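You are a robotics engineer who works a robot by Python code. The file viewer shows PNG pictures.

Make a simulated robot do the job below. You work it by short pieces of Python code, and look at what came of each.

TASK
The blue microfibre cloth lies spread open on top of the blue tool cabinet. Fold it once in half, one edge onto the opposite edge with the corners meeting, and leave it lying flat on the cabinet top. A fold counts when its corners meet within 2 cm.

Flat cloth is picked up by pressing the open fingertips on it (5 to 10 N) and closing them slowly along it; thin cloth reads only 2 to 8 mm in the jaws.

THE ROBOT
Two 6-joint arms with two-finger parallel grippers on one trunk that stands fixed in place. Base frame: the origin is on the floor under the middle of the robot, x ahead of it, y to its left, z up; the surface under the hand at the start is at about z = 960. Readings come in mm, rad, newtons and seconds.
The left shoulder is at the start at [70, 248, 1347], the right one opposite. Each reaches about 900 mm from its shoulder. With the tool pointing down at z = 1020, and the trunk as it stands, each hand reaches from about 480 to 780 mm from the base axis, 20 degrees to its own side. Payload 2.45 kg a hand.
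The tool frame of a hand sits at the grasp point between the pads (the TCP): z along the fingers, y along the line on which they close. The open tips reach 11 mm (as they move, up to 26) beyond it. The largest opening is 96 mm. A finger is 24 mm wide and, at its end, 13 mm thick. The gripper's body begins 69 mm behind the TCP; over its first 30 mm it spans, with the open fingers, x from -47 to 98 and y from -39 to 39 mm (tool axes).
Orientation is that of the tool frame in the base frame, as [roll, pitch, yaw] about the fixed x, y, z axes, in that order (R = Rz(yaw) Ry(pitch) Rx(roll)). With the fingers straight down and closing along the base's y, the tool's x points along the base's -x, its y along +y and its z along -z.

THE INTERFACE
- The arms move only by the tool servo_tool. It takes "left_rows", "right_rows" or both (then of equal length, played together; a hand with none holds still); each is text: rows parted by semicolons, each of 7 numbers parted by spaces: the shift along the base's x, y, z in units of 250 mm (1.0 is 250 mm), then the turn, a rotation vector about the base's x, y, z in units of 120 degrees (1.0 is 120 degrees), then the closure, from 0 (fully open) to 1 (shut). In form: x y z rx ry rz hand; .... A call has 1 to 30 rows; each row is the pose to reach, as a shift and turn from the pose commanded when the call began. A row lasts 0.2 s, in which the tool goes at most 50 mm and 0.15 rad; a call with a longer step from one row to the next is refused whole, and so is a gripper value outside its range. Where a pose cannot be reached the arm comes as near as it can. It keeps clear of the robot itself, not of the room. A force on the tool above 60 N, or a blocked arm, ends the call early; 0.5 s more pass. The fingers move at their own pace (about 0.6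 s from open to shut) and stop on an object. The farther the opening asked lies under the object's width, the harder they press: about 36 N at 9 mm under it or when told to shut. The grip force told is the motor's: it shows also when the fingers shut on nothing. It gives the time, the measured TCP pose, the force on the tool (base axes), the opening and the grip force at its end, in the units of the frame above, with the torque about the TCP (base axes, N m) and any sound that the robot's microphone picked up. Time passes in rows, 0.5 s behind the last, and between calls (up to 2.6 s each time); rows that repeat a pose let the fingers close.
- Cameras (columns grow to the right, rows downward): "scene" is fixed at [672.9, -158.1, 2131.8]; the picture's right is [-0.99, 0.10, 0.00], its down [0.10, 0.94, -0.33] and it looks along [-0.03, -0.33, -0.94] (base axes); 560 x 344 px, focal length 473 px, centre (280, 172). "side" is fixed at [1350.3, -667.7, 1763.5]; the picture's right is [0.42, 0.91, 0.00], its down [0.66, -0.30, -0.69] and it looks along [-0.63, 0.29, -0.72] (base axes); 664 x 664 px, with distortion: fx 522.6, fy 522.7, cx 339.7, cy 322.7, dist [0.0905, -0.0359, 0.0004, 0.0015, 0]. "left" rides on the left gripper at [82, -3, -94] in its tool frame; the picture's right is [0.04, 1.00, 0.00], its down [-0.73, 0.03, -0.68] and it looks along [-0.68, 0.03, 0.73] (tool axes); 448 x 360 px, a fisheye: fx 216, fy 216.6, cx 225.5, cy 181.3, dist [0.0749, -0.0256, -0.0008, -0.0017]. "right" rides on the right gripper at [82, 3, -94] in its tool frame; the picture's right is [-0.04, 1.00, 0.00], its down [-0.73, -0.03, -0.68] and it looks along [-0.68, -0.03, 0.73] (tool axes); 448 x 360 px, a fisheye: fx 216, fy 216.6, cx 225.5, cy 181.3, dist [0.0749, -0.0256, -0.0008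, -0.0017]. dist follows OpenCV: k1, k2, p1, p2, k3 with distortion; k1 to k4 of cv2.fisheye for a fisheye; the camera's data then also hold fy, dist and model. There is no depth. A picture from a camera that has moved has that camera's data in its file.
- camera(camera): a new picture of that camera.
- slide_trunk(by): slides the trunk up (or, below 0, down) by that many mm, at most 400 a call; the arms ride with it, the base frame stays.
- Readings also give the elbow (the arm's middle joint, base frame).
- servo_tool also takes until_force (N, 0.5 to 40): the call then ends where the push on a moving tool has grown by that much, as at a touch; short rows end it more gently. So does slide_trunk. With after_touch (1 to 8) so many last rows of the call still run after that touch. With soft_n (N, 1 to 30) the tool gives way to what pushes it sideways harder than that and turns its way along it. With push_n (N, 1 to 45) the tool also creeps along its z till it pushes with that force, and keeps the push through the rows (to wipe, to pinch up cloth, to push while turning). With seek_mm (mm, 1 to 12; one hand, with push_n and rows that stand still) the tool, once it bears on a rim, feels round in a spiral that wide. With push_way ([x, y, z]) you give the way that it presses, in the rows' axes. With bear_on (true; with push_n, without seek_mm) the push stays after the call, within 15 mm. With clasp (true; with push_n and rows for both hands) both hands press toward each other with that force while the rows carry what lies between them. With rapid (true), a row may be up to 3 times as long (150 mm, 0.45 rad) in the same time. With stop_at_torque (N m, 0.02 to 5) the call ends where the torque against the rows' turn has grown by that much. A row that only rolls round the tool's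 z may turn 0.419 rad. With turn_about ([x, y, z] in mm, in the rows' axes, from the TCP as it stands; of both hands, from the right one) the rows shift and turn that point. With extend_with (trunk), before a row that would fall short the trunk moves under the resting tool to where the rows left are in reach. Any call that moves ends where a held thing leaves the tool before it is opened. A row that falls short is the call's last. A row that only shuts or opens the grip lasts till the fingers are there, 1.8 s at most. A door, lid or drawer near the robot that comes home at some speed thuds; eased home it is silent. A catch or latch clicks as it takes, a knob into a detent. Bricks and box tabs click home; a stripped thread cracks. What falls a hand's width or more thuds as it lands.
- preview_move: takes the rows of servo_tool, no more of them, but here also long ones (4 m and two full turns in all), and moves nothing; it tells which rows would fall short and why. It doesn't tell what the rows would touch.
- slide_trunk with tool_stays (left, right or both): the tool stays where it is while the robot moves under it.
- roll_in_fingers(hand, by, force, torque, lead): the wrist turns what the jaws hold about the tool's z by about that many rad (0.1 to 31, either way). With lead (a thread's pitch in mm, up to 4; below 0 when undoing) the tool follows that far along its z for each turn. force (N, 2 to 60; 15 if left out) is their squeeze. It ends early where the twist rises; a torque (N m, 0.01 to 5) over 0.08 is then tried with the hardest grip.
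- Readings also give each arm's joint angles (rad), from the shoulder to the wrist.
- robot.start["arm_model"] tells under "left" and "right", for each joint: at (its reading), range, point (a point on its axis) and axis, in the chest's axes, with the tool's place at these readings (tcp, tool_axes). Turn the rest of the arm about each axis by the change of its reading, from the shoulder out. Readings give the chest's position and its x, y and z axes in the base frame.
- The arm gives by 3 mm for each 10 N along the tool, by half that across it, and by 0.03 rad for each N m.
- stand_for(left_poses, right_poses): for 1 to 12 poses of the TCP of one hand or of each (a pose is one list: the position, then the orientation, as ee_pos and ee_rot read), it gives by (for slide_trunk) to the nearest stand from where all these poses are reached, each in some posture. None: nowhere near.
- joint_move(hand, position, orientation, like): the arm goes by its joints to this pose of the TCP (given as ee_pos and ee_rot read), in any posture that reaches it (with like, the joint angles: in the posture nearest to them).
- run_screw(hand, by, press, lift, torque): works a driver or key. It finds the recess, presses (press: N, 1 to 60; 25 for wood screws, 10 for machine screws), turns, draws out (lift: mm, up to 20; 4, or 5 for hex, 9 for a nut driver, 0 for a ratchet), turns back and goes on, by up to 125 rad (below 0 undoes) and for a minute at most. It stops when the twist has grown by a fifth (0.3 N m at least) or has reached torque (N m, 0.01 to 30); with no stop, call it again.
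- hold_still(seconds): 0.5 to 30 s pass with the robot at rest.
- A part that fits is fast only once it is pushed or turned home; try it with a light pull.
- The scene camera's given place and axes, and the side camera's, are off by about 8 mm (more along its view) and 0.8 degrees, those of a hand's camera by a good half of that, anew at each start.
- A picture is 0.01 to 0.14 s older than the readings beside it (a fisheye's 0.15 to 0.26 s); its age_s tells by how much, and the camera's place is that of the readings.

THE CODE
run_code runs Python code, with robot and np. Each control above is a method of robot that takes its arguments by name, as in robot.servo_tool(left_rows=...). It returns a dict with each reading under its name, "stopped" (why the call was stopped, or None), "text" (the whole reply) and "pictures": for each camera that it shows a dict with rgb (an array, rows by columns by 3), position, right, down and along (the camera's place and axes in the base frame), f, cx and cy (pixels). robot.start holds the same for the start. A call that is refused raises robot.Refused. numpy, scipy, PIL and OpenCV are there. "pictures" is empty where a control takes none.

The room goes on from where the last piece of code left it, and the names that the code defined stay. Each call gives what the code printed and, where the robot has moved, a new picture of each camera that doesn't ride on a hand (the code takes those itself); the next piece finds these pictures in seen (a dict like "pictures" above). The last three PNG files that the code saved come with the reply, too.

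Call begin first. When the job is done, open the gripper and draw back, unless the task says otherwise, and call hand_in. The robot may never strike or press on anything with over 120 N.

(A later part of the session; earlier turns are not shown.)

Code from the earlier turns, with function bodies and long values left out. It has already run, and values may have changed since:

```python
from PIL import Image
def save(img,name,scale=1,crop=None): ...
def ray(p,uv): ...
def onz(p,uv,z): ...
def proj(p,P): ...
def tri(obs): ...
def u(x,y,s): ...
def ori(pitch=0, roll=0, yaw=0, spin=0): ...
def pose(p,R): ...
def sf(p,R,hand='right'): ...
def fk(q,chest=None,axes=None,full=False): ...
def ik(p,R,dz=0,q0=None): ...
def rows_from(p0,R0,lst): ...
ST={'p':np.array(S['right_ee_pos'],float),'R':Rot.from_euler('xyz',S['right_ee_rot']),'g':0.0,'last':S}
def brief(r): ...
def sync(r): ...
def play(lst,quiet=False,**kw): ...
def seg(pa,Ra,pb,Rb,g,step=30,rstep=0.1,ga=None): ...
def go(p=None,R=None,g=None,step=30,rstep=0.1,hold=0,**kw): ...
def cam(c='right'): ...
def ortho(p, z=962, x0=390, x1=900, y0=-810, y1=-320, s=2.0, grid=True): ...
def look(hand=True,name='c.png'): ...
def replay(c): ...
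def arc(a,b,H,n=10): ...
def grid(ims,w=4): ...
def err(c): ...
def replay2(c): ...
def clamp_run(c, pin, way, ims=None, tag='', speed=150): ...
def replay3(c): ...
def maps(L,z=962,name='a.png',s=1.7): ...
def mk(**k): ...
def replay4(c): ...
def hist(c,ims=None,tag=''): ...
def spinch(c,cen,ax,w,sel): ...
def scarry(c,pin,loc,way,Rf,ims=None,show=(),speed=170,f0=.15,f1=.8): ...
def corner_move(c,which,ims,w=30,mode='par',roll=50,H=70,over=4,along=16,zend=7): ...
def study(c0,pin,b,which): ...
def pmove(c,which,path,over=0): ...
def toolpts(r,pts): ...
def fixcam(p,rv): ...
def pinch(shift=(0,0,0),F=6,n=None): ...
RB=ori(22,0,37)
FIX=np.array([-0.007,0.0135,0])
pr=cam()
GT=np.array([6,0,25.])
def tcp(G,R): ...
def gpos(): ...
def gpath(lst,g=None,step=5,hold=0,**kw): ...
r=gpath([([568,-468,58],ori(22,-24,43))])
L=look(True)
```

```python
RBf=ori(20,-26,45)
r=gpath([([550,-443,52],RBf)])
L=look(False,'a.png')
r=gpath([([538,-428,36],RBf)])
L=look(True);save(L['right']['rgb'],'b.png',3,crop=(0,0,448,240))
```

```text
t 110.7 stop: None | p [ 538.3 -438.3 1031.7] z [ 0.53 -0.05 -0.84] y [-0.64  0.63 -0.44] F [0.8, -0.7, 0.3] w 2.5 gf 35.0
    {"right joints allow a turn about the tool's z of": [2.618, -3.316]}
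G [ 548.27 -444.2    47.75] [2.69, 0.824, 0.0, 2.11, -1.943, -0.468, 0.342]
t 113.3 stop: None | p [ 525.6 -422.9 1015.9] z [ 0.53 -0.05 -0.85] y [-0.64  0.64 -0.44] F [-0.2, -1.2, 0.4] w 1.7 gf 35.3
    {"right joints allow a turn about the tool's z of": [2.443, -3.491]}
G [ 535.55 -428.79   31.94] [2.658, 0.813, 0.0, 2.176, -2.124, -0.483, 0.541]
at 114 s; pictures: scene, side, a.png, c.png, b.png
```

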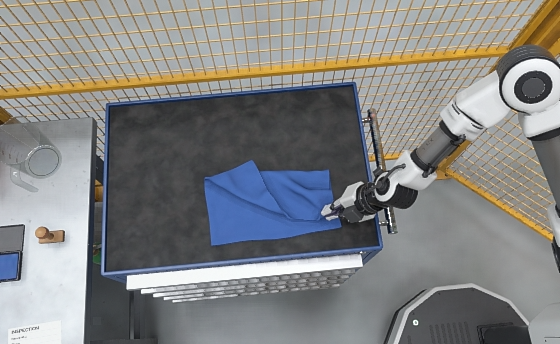

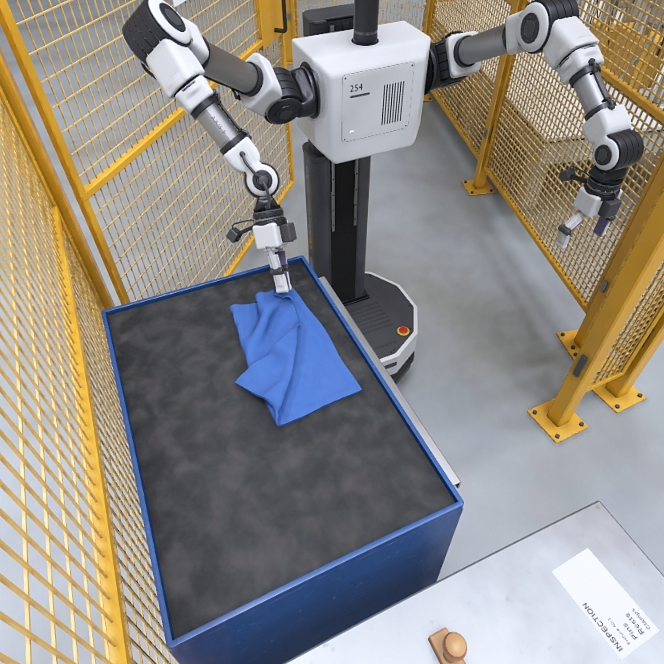

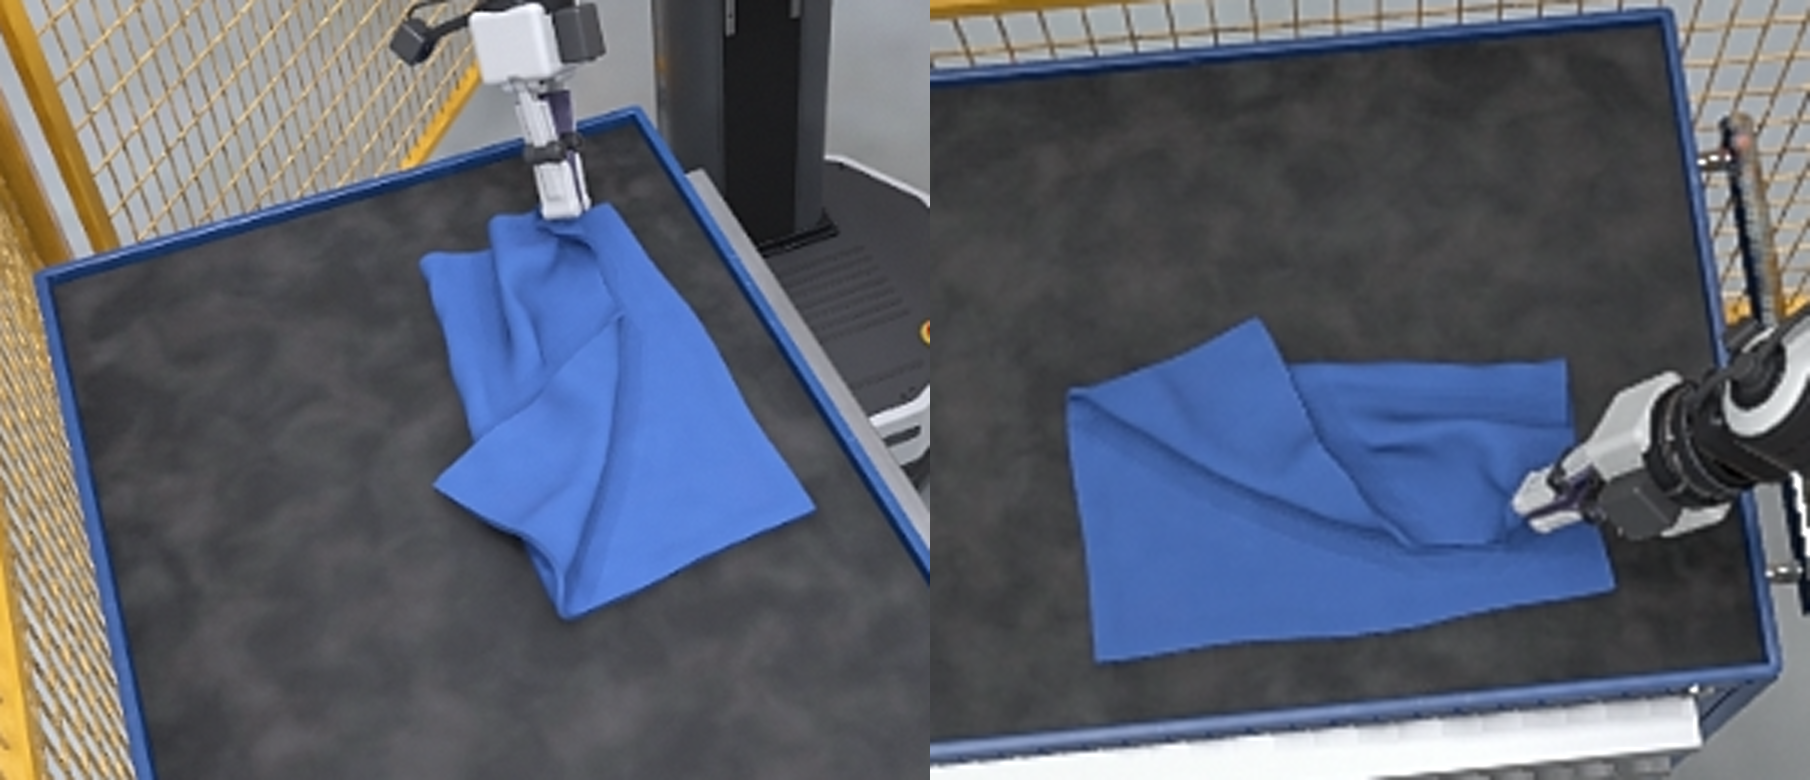

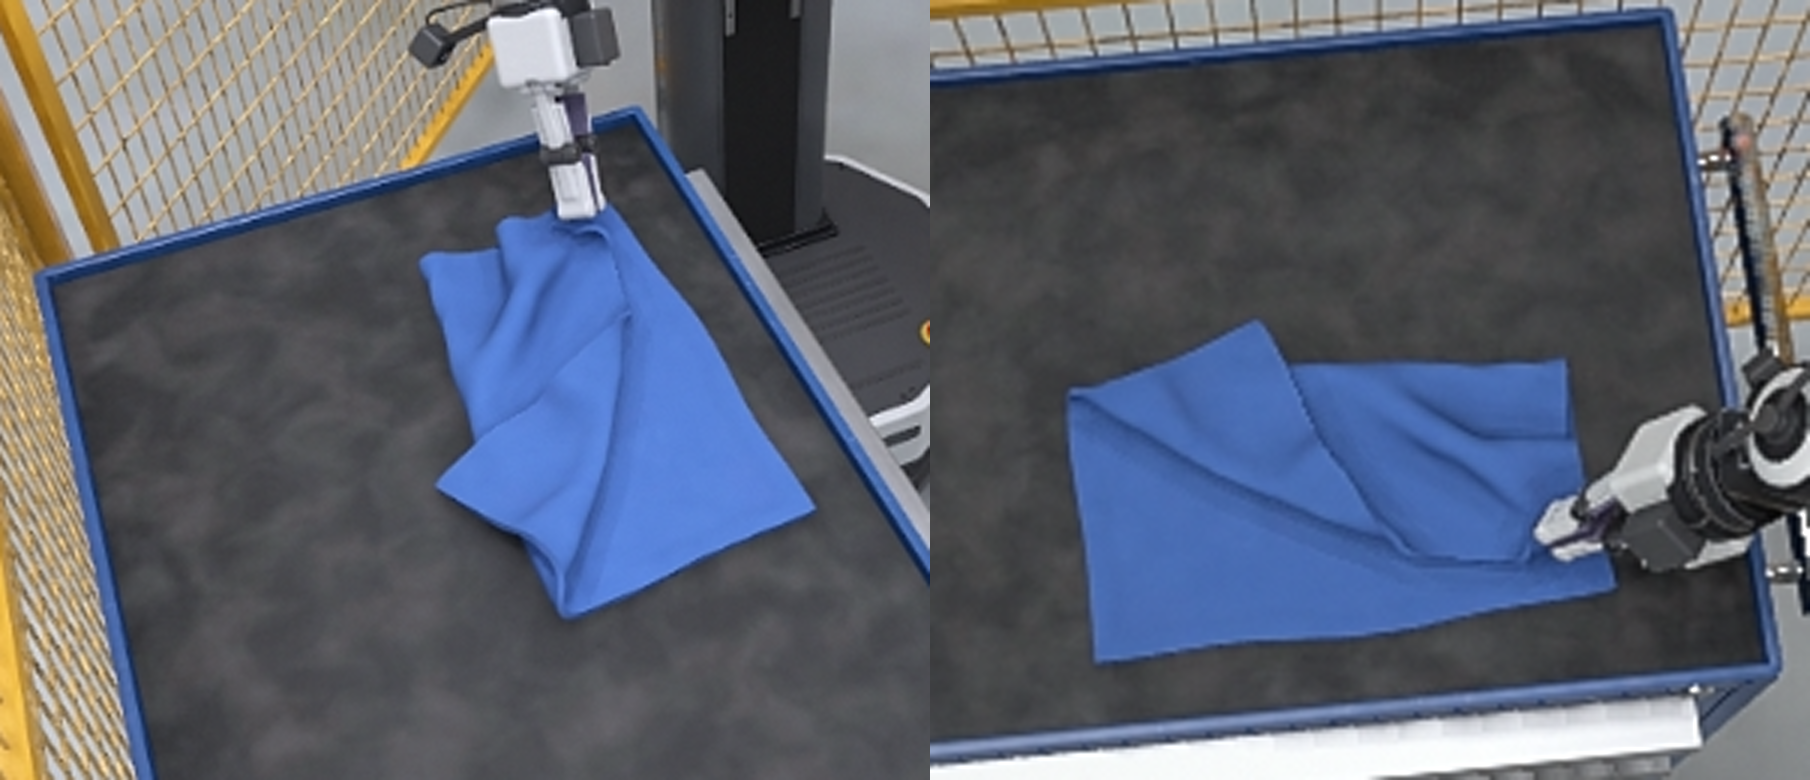

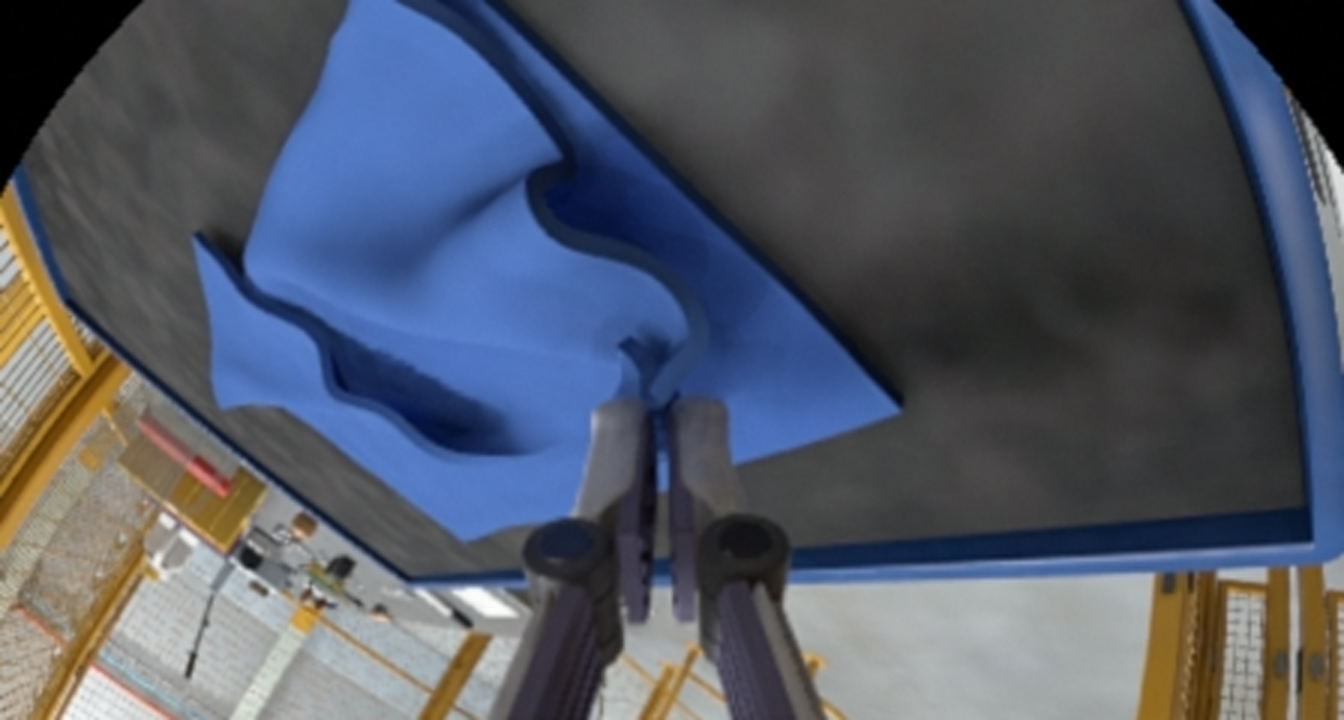

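```python
r=gpath([([531,-410,24],RBf)])
L=look(True);save(L['right']['rgb'],'b.png',3,crop=(0,0,448,240))
Image.fromarray(np.hstack([ortho(L['side'],966,s=2,x0=450,x1=860,y0=-640,y1=-330),ortho(fixcam(L['right'],FIX),966,s=2,x0=450,x1=860,y0=-640,y1=-330),ortho(L['scene'],966,s=2,x0=450,x1=860,y0=-640,y1=-330)])).save('a.png')
```

```text
t 118.6 stop: None | p [ 520.7 -403.3 1003.5] z [ 0.53 -0.05 -0.84] y [-0.63  0.63 -0.44] F [0.3, -0.6, -0.5] w 2.8 gf 35.6
    {"right joints allow a turn about the tool's z of": [2.094, -3.665]}
G [ 530.69 -409.22   19.56] [2.609, 0.742, 0.0, 2.224, -2.293, -0.476, 0.773]
at 119 s; pictures: scene, side, c.png, b.png, a.png
```

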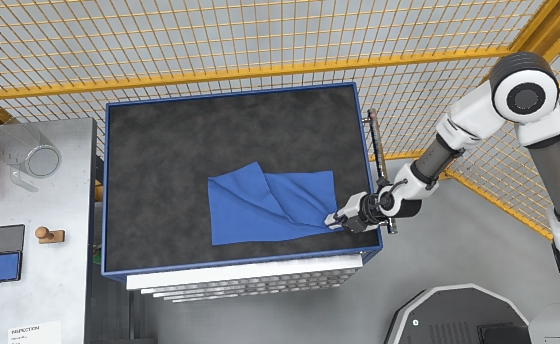

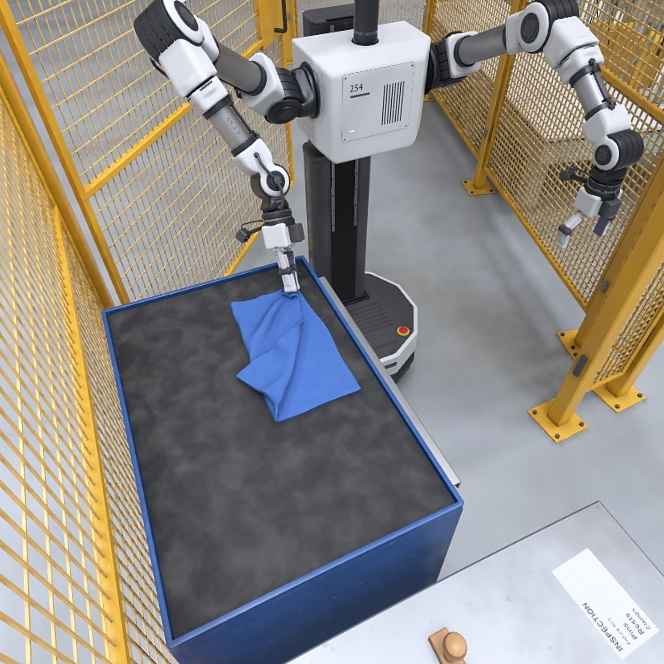

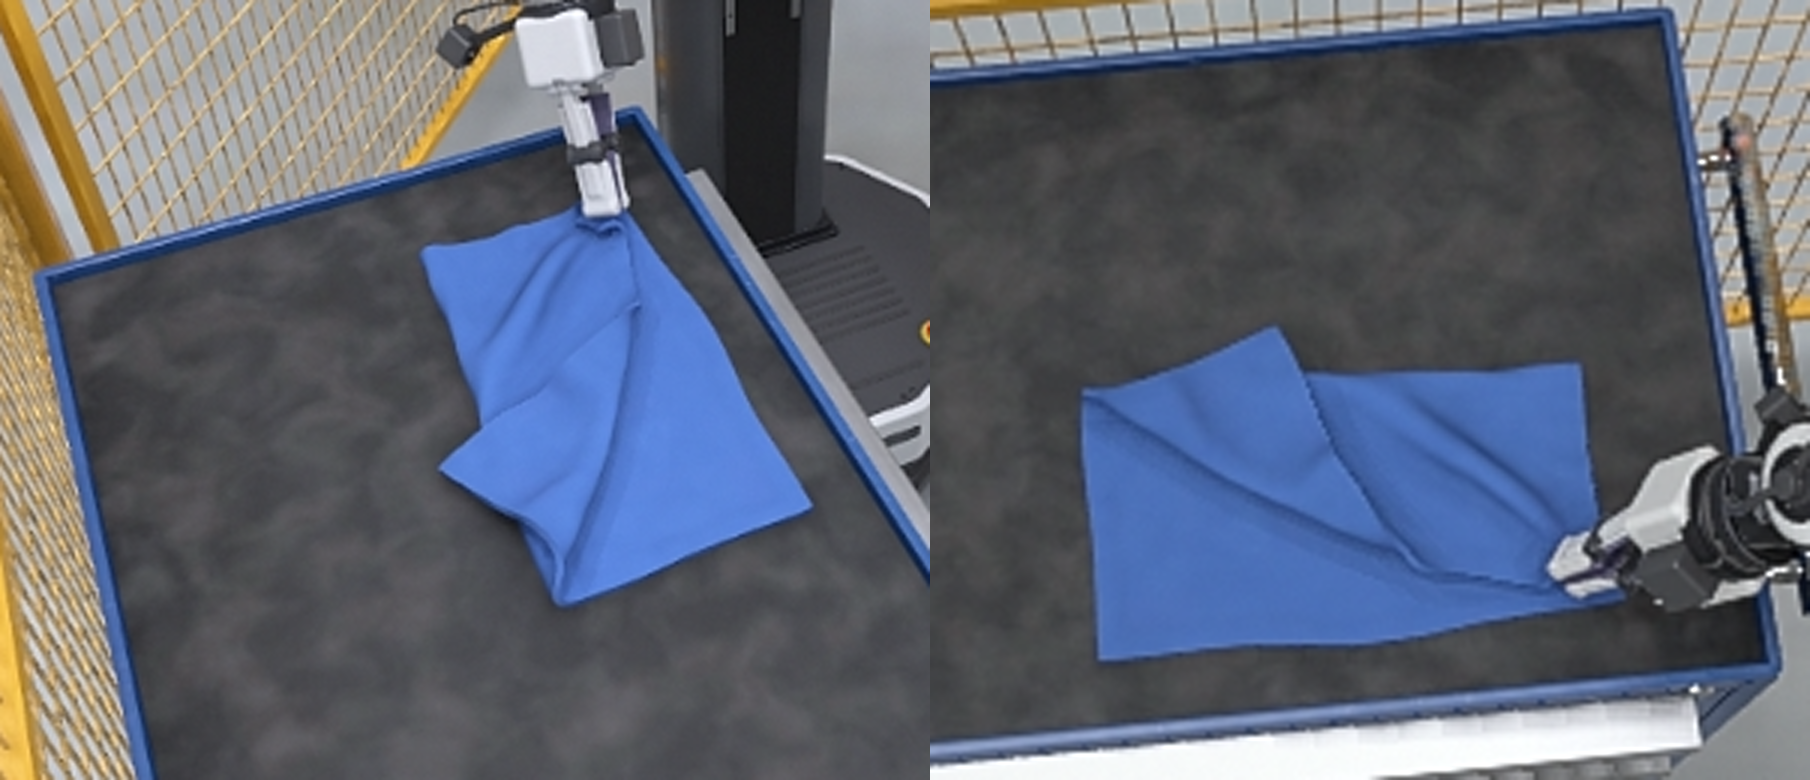

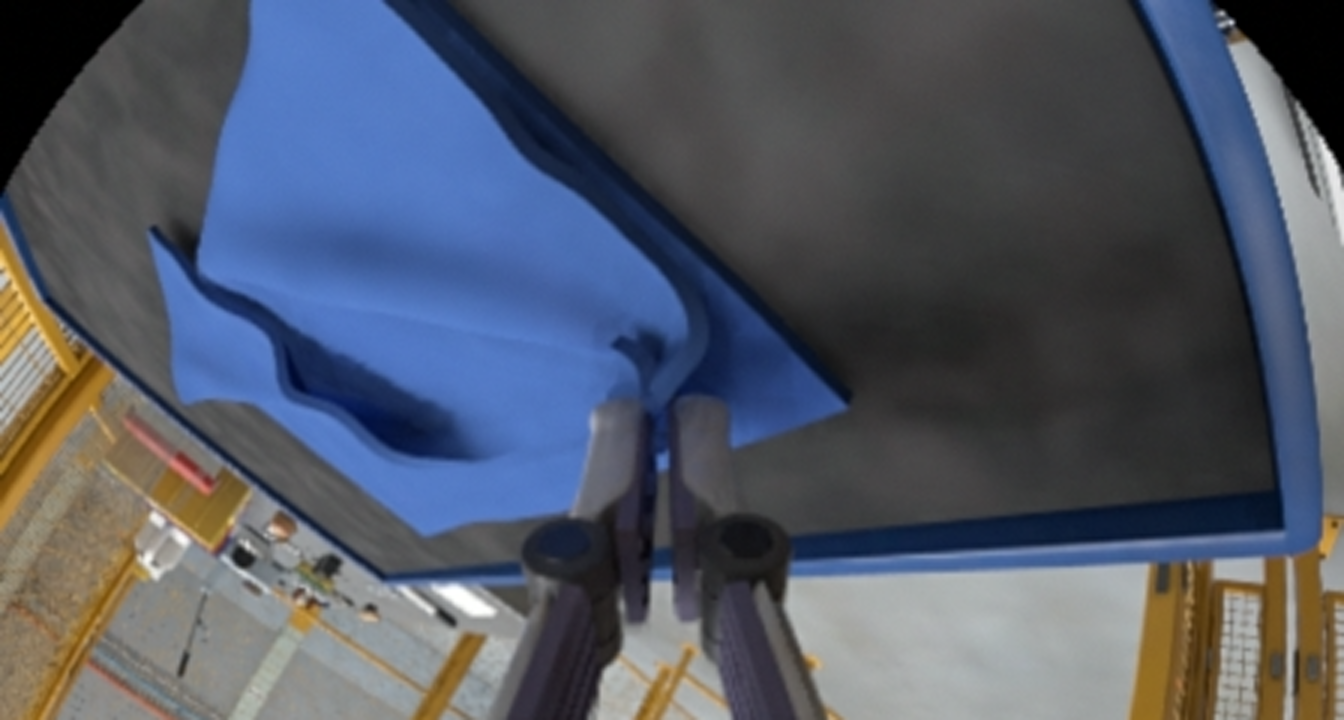

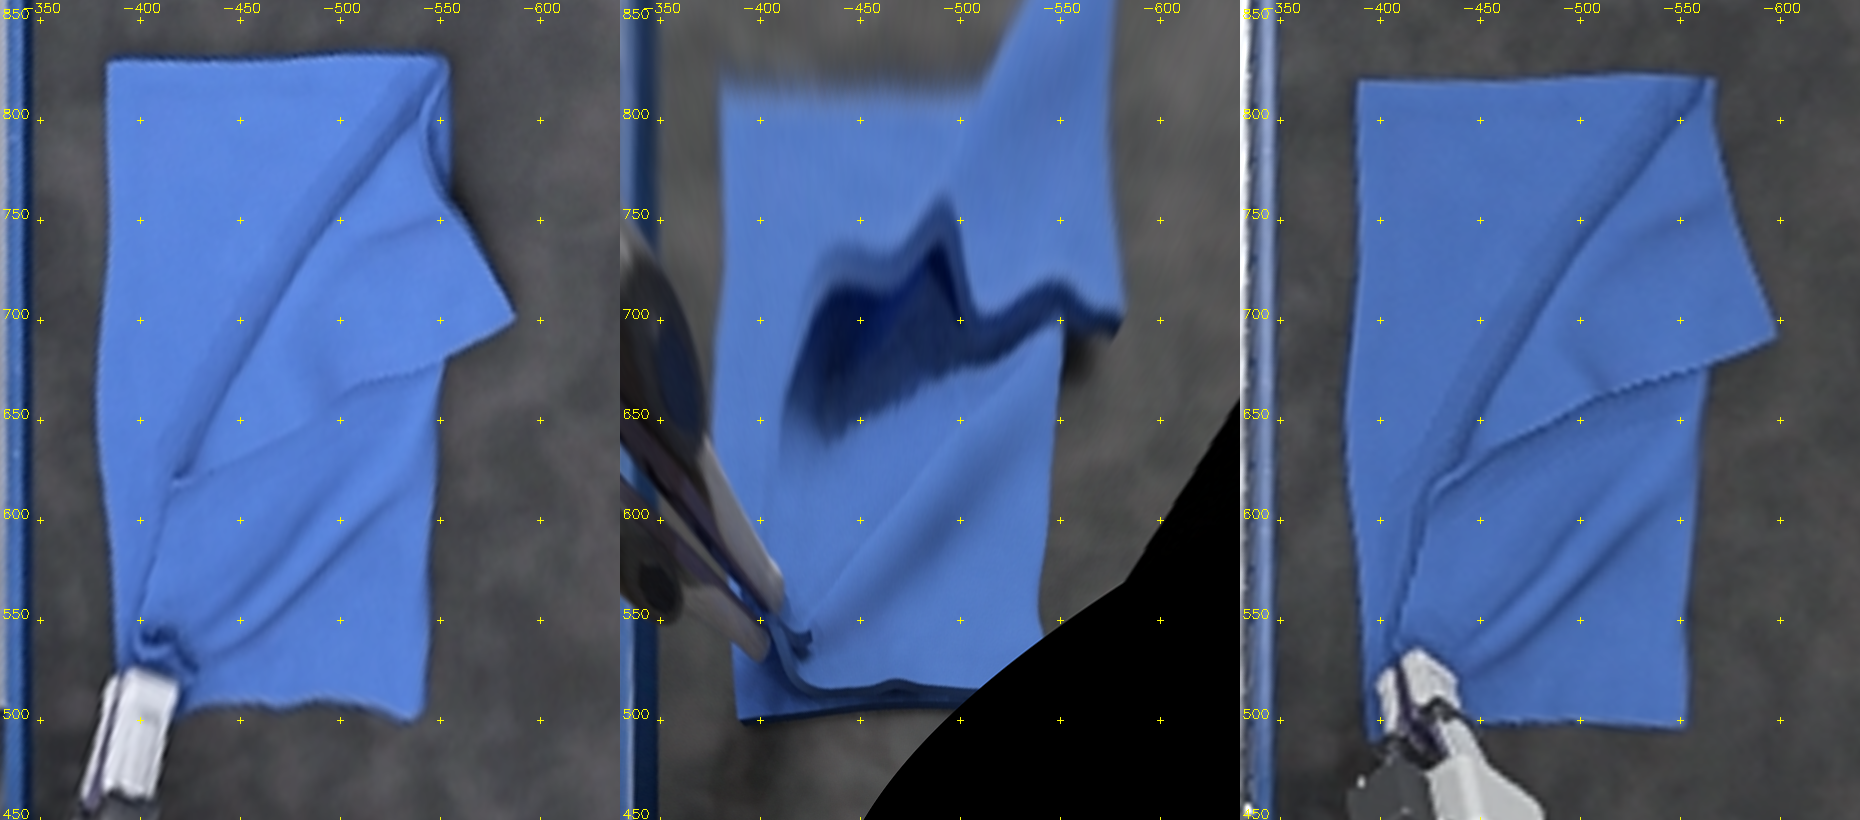

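```python
def maps3(L,z=966,name='a.png',box=(450,860,-640,-330),s=2):
    k=dict(s=s,x0=box[0],x1=box[1],y0=box[2],y1=box[3])
    ims=[ortho(L['side'],z,**k),ortho(L['scene'],z,**k)]
    if 'right' in L: ims.insert(1,ortho(fixcam(L['right'],FIX),z,**k))
    Image.fromarray(np.hstack(ims)).save(name)
r=gpath([([530,-415,24],RBf),([529,-415,17],RBf)],step=3)
L=look(True);save(L['right']['rgb'],'b.png',3,crop=(0,0,448,240));maps3(L)
```

```text
t 119.9 stop: None | p [ 518.7 -409.8  997.1] z [ 0.53 -0.05 -0.84] y [-0.63  0.63 -0.44] F [-0.1, 0.5, 0.9] w 2.8 gf 35.9
    {"right joints allow a turn about the tool's z of": [2.269, -3.665]}
G [ 528.69 -415.72   13.16] [2.601, 0.78, 0.0, 2.22, -2.309, -0.492, 0.754]
at 120 s; pictures: scene, side, c.png, b.png, a.png
```

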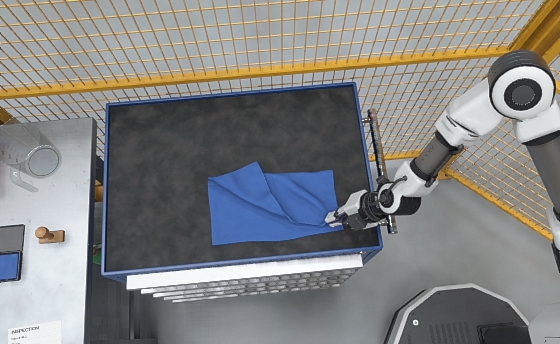

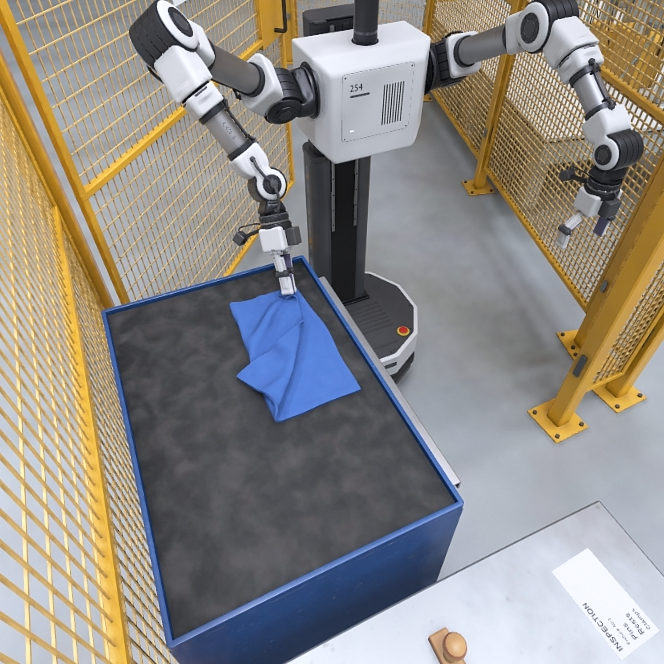

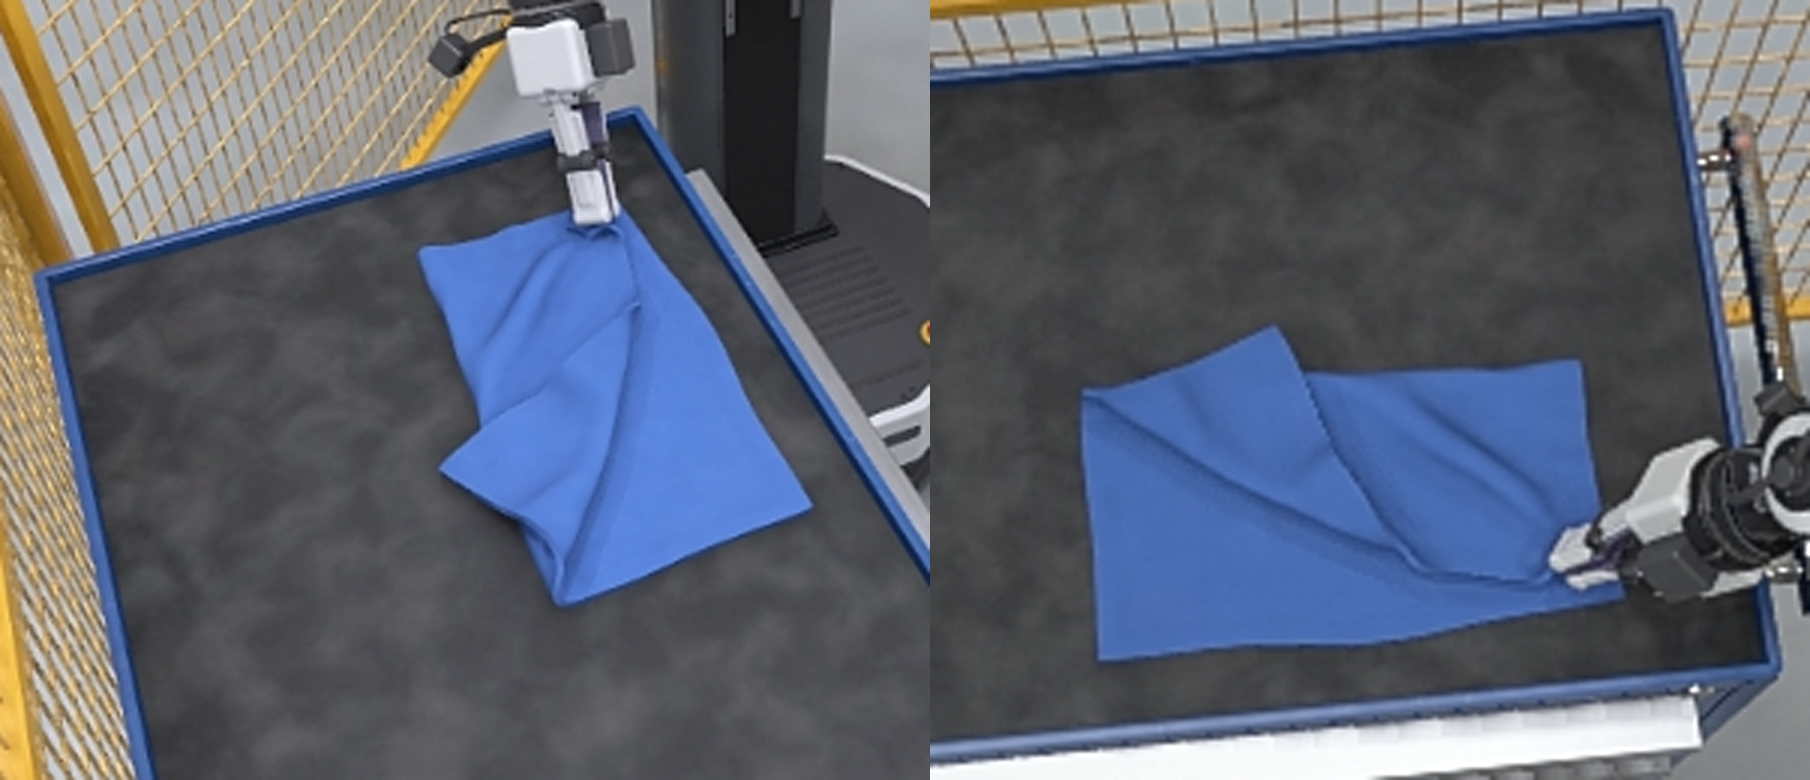

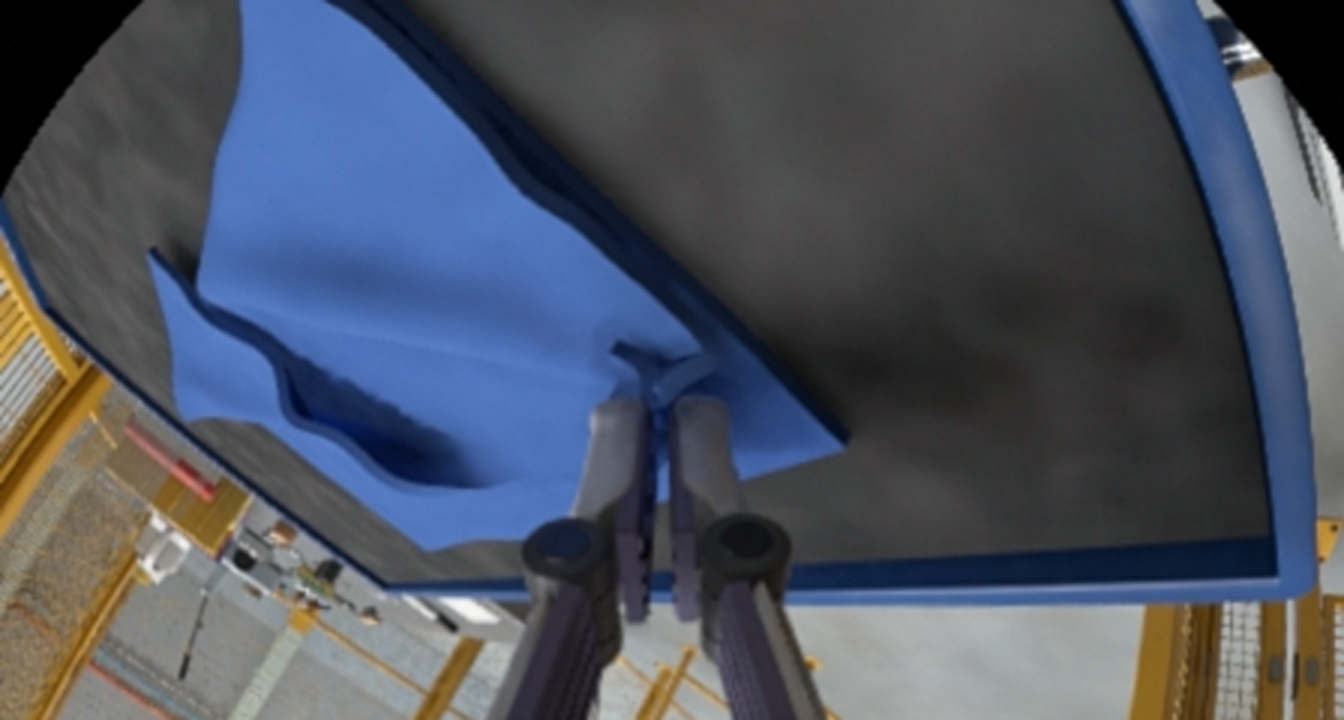

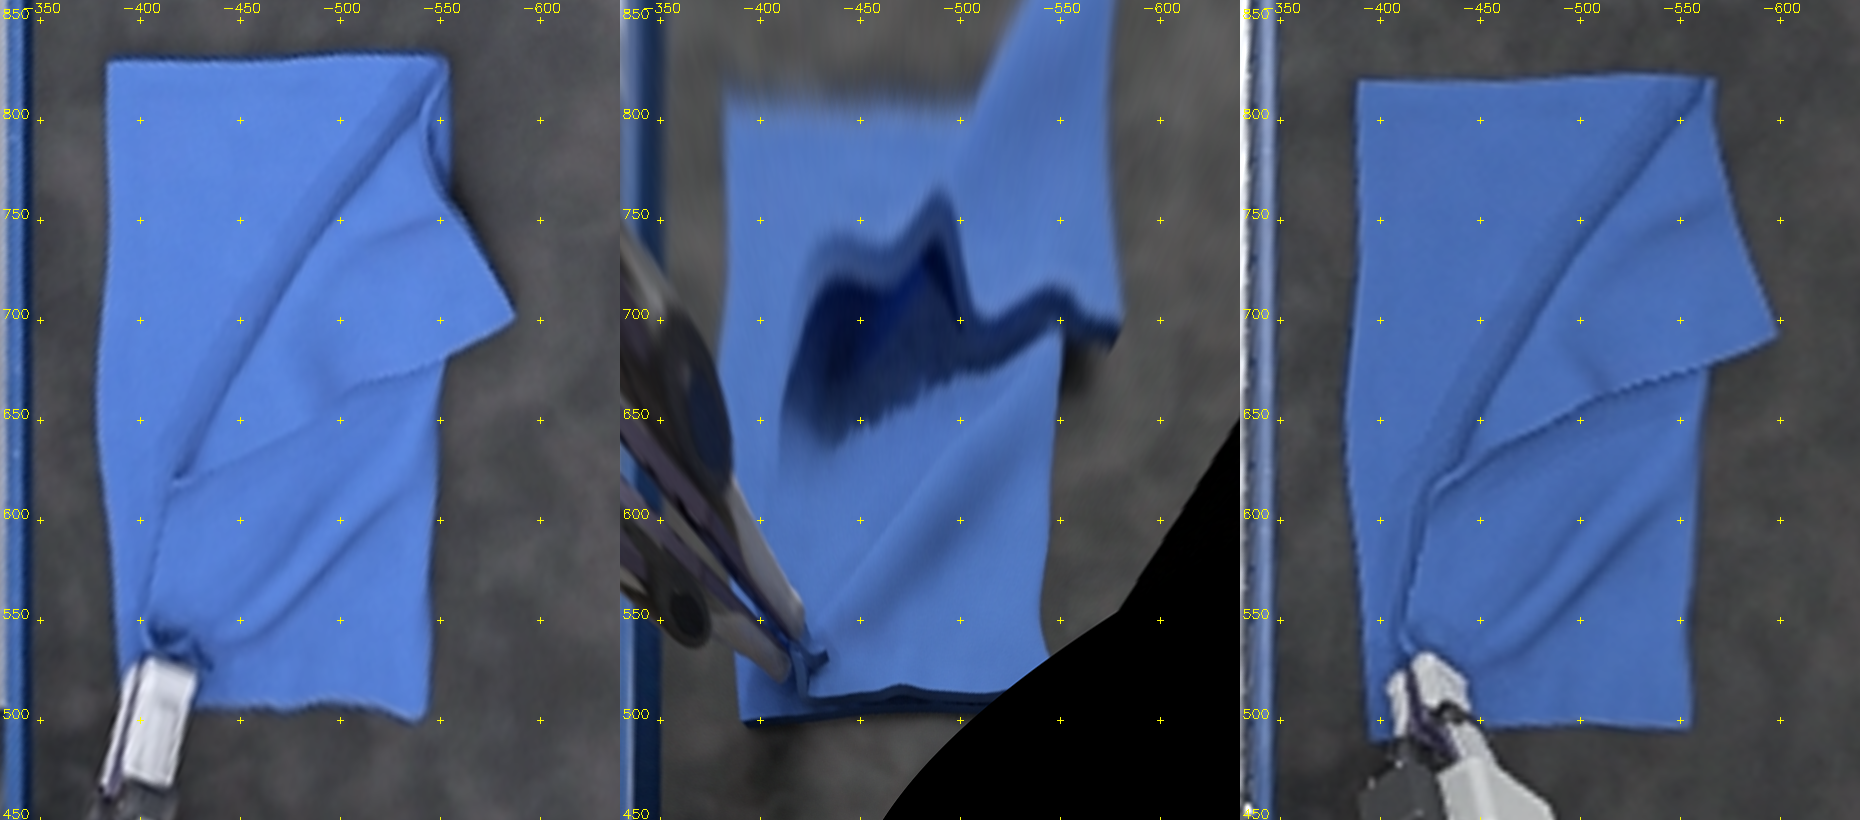

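```python
r=go(ST['p']+[0,0,1.5],g=0.85,hold=3)
save(cam()['rgb'],'d.png',3,crop=(0,0,448,240))
r=go(ST['p']+[-16,10,28],step=4,hold=2)
L=look(True);save(L['right']['rgb'],'b.png',3,crop=(0,0,448,240))
```

```text
t 120.8 stop: None | p [ 517.1 -409.7  998.3] z [ 0.53 -0.05 -0.84] y [-0.63  0.63 -0.44] F [0.6, -0.1, -0.2] w 14.9 gf 0.0
    {'left_mean force': [0.21, -0.43, 0.12], 'right_mean force': [-0.09, 0.04, 0.26], "right joints allow a turn about the tool's z of": [2.269, -3.665]}
t 123.1 stop: None | p [ 501.3 -399.  1025.8] z [ 0.53 -0.05 -0.84] y [-0.63  0.63 -0.44] F [0.3, -0.9, 0.9] w 14.9 gf 0.0
    {'left_mean force': [-0.06, 0.18, 0.37], 'right_mean force': [0.2, -0.07, 0.48], "right joints allow a turn about the tool's z of": [2.269, -3.665]}
at 123 s; pictures: scene, side, d.png, c.png, b.png
```

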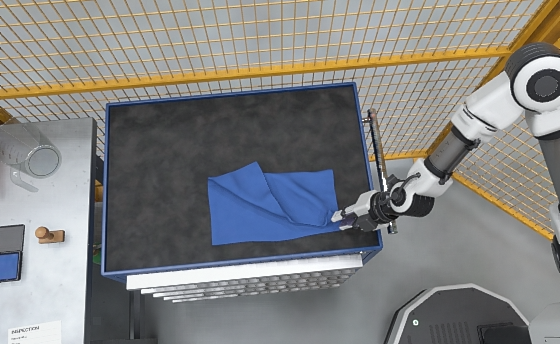

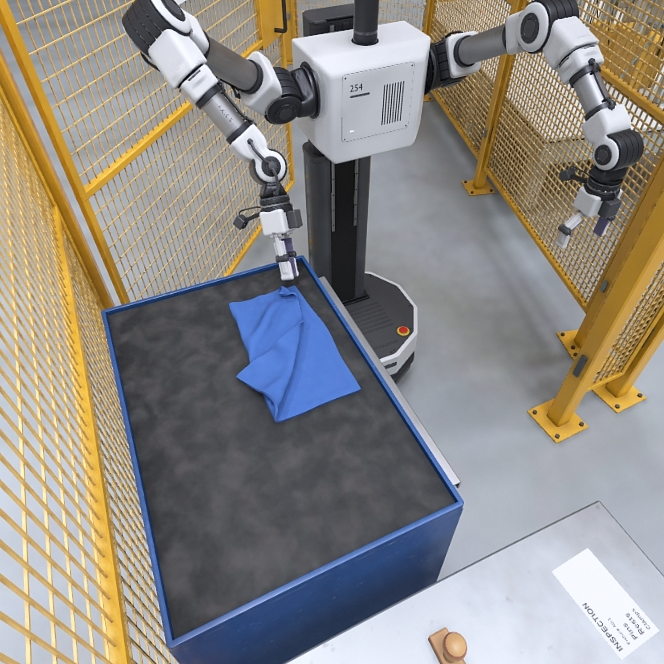

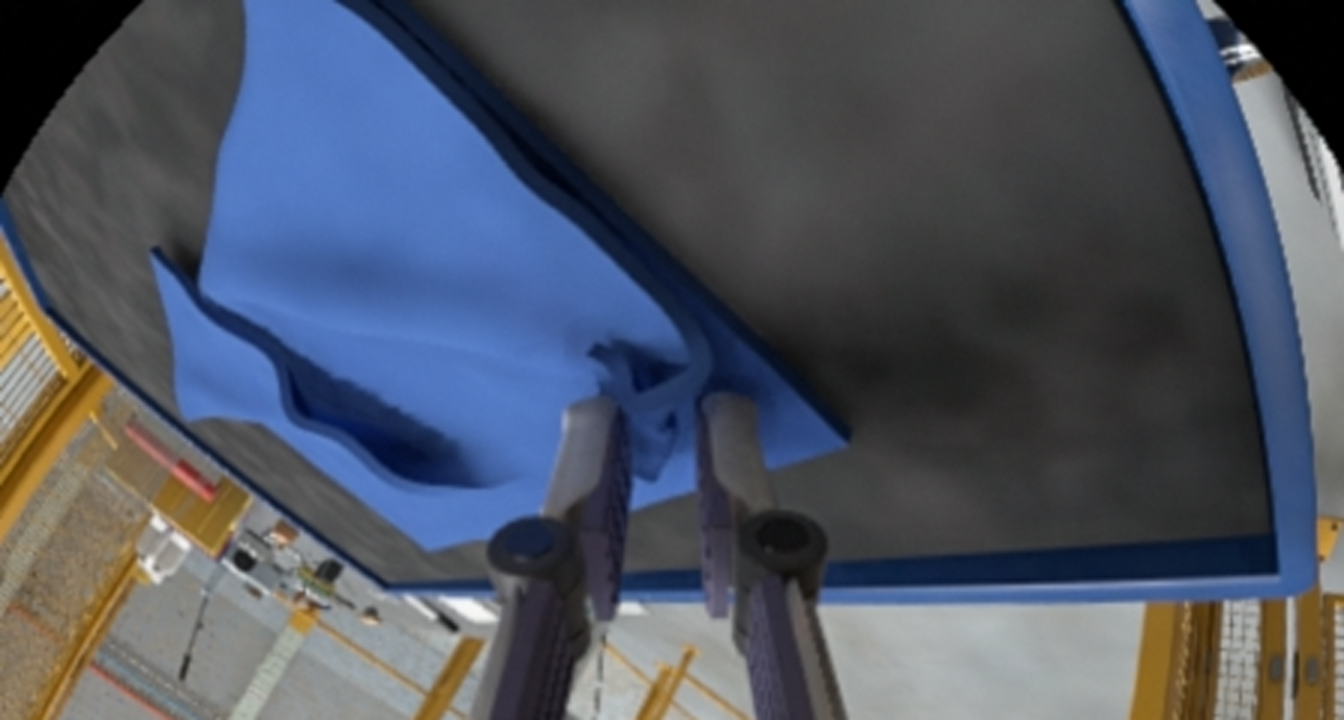

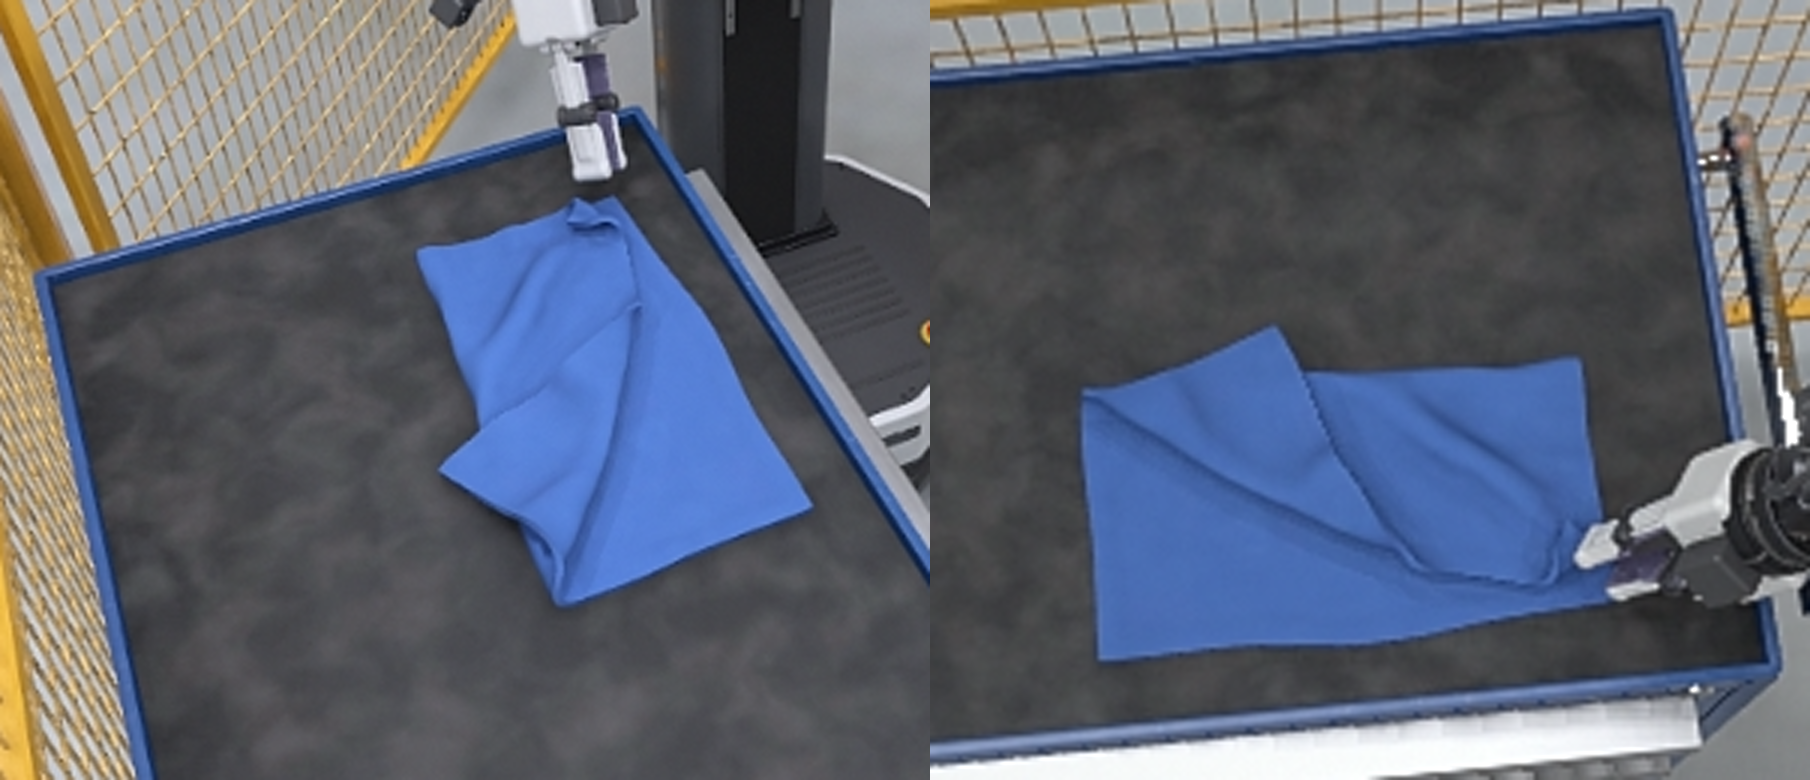

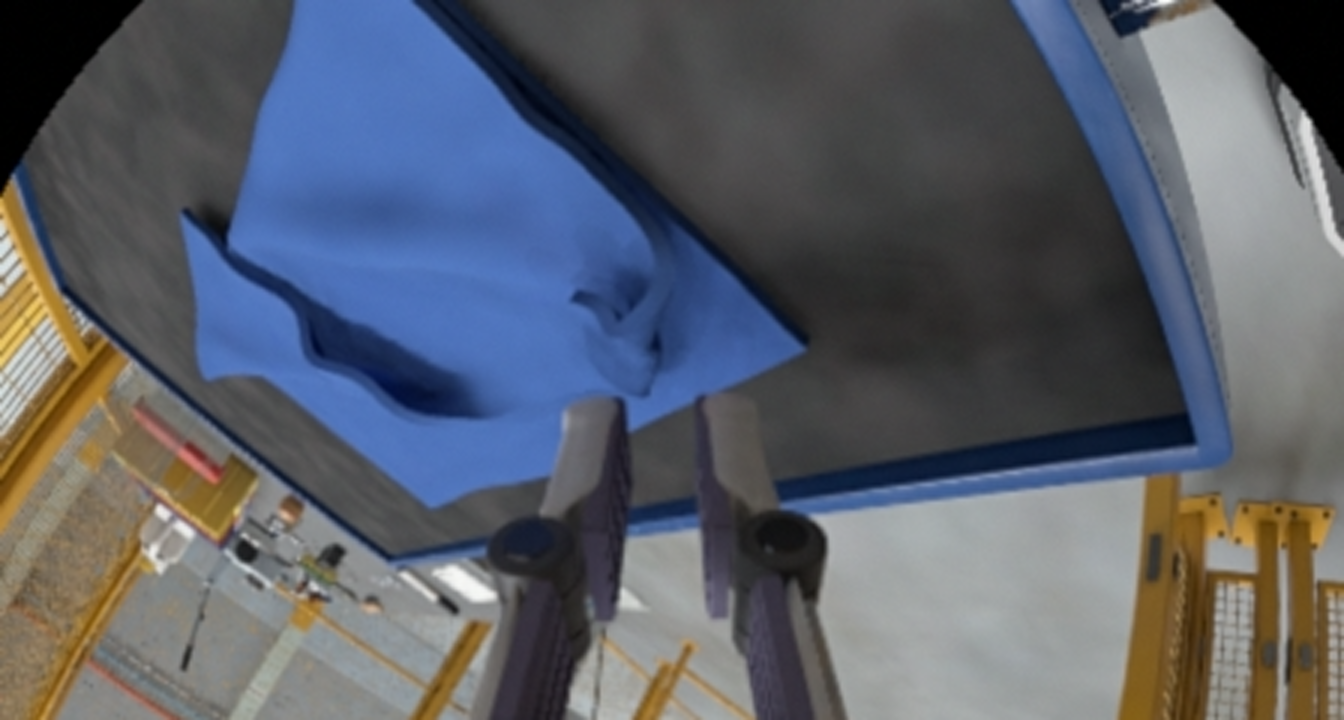

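```python
r=go([500,-405,1050],ST['R'],g=0.0,step=10,quiet=True)
r=go([548,-425,1040],ori(0,0,0),g=0.0,step=10,rstep=.08,hold=1);print(r['right_joint angles'])
V1=fixcam(cam(),FIX);save(V1['rgb'],'a.png',5,crop=(110,0,340,200))
L=look(False,'c.png');L['right']=V1;maps3(L,968,'d.png',box=(470,620,-500,-350),s=4.5)
```

```text
t 128.0 stop: None | p [ 547.2 -426.2 1035.6] z [-0. -0. -1.] y [-0.  1. -0.] F [-0.6, 0.0, -0.5] w 95.7 gf 0.1
    {"right joints allow a turn about the tool's z of": [2.793, -2.967]}
[2.484, 0.494, 0.0, 1.682, -0.545, -0.812, 0.073]
at 128 s; pictures: scene, side, a.png, c.png
```

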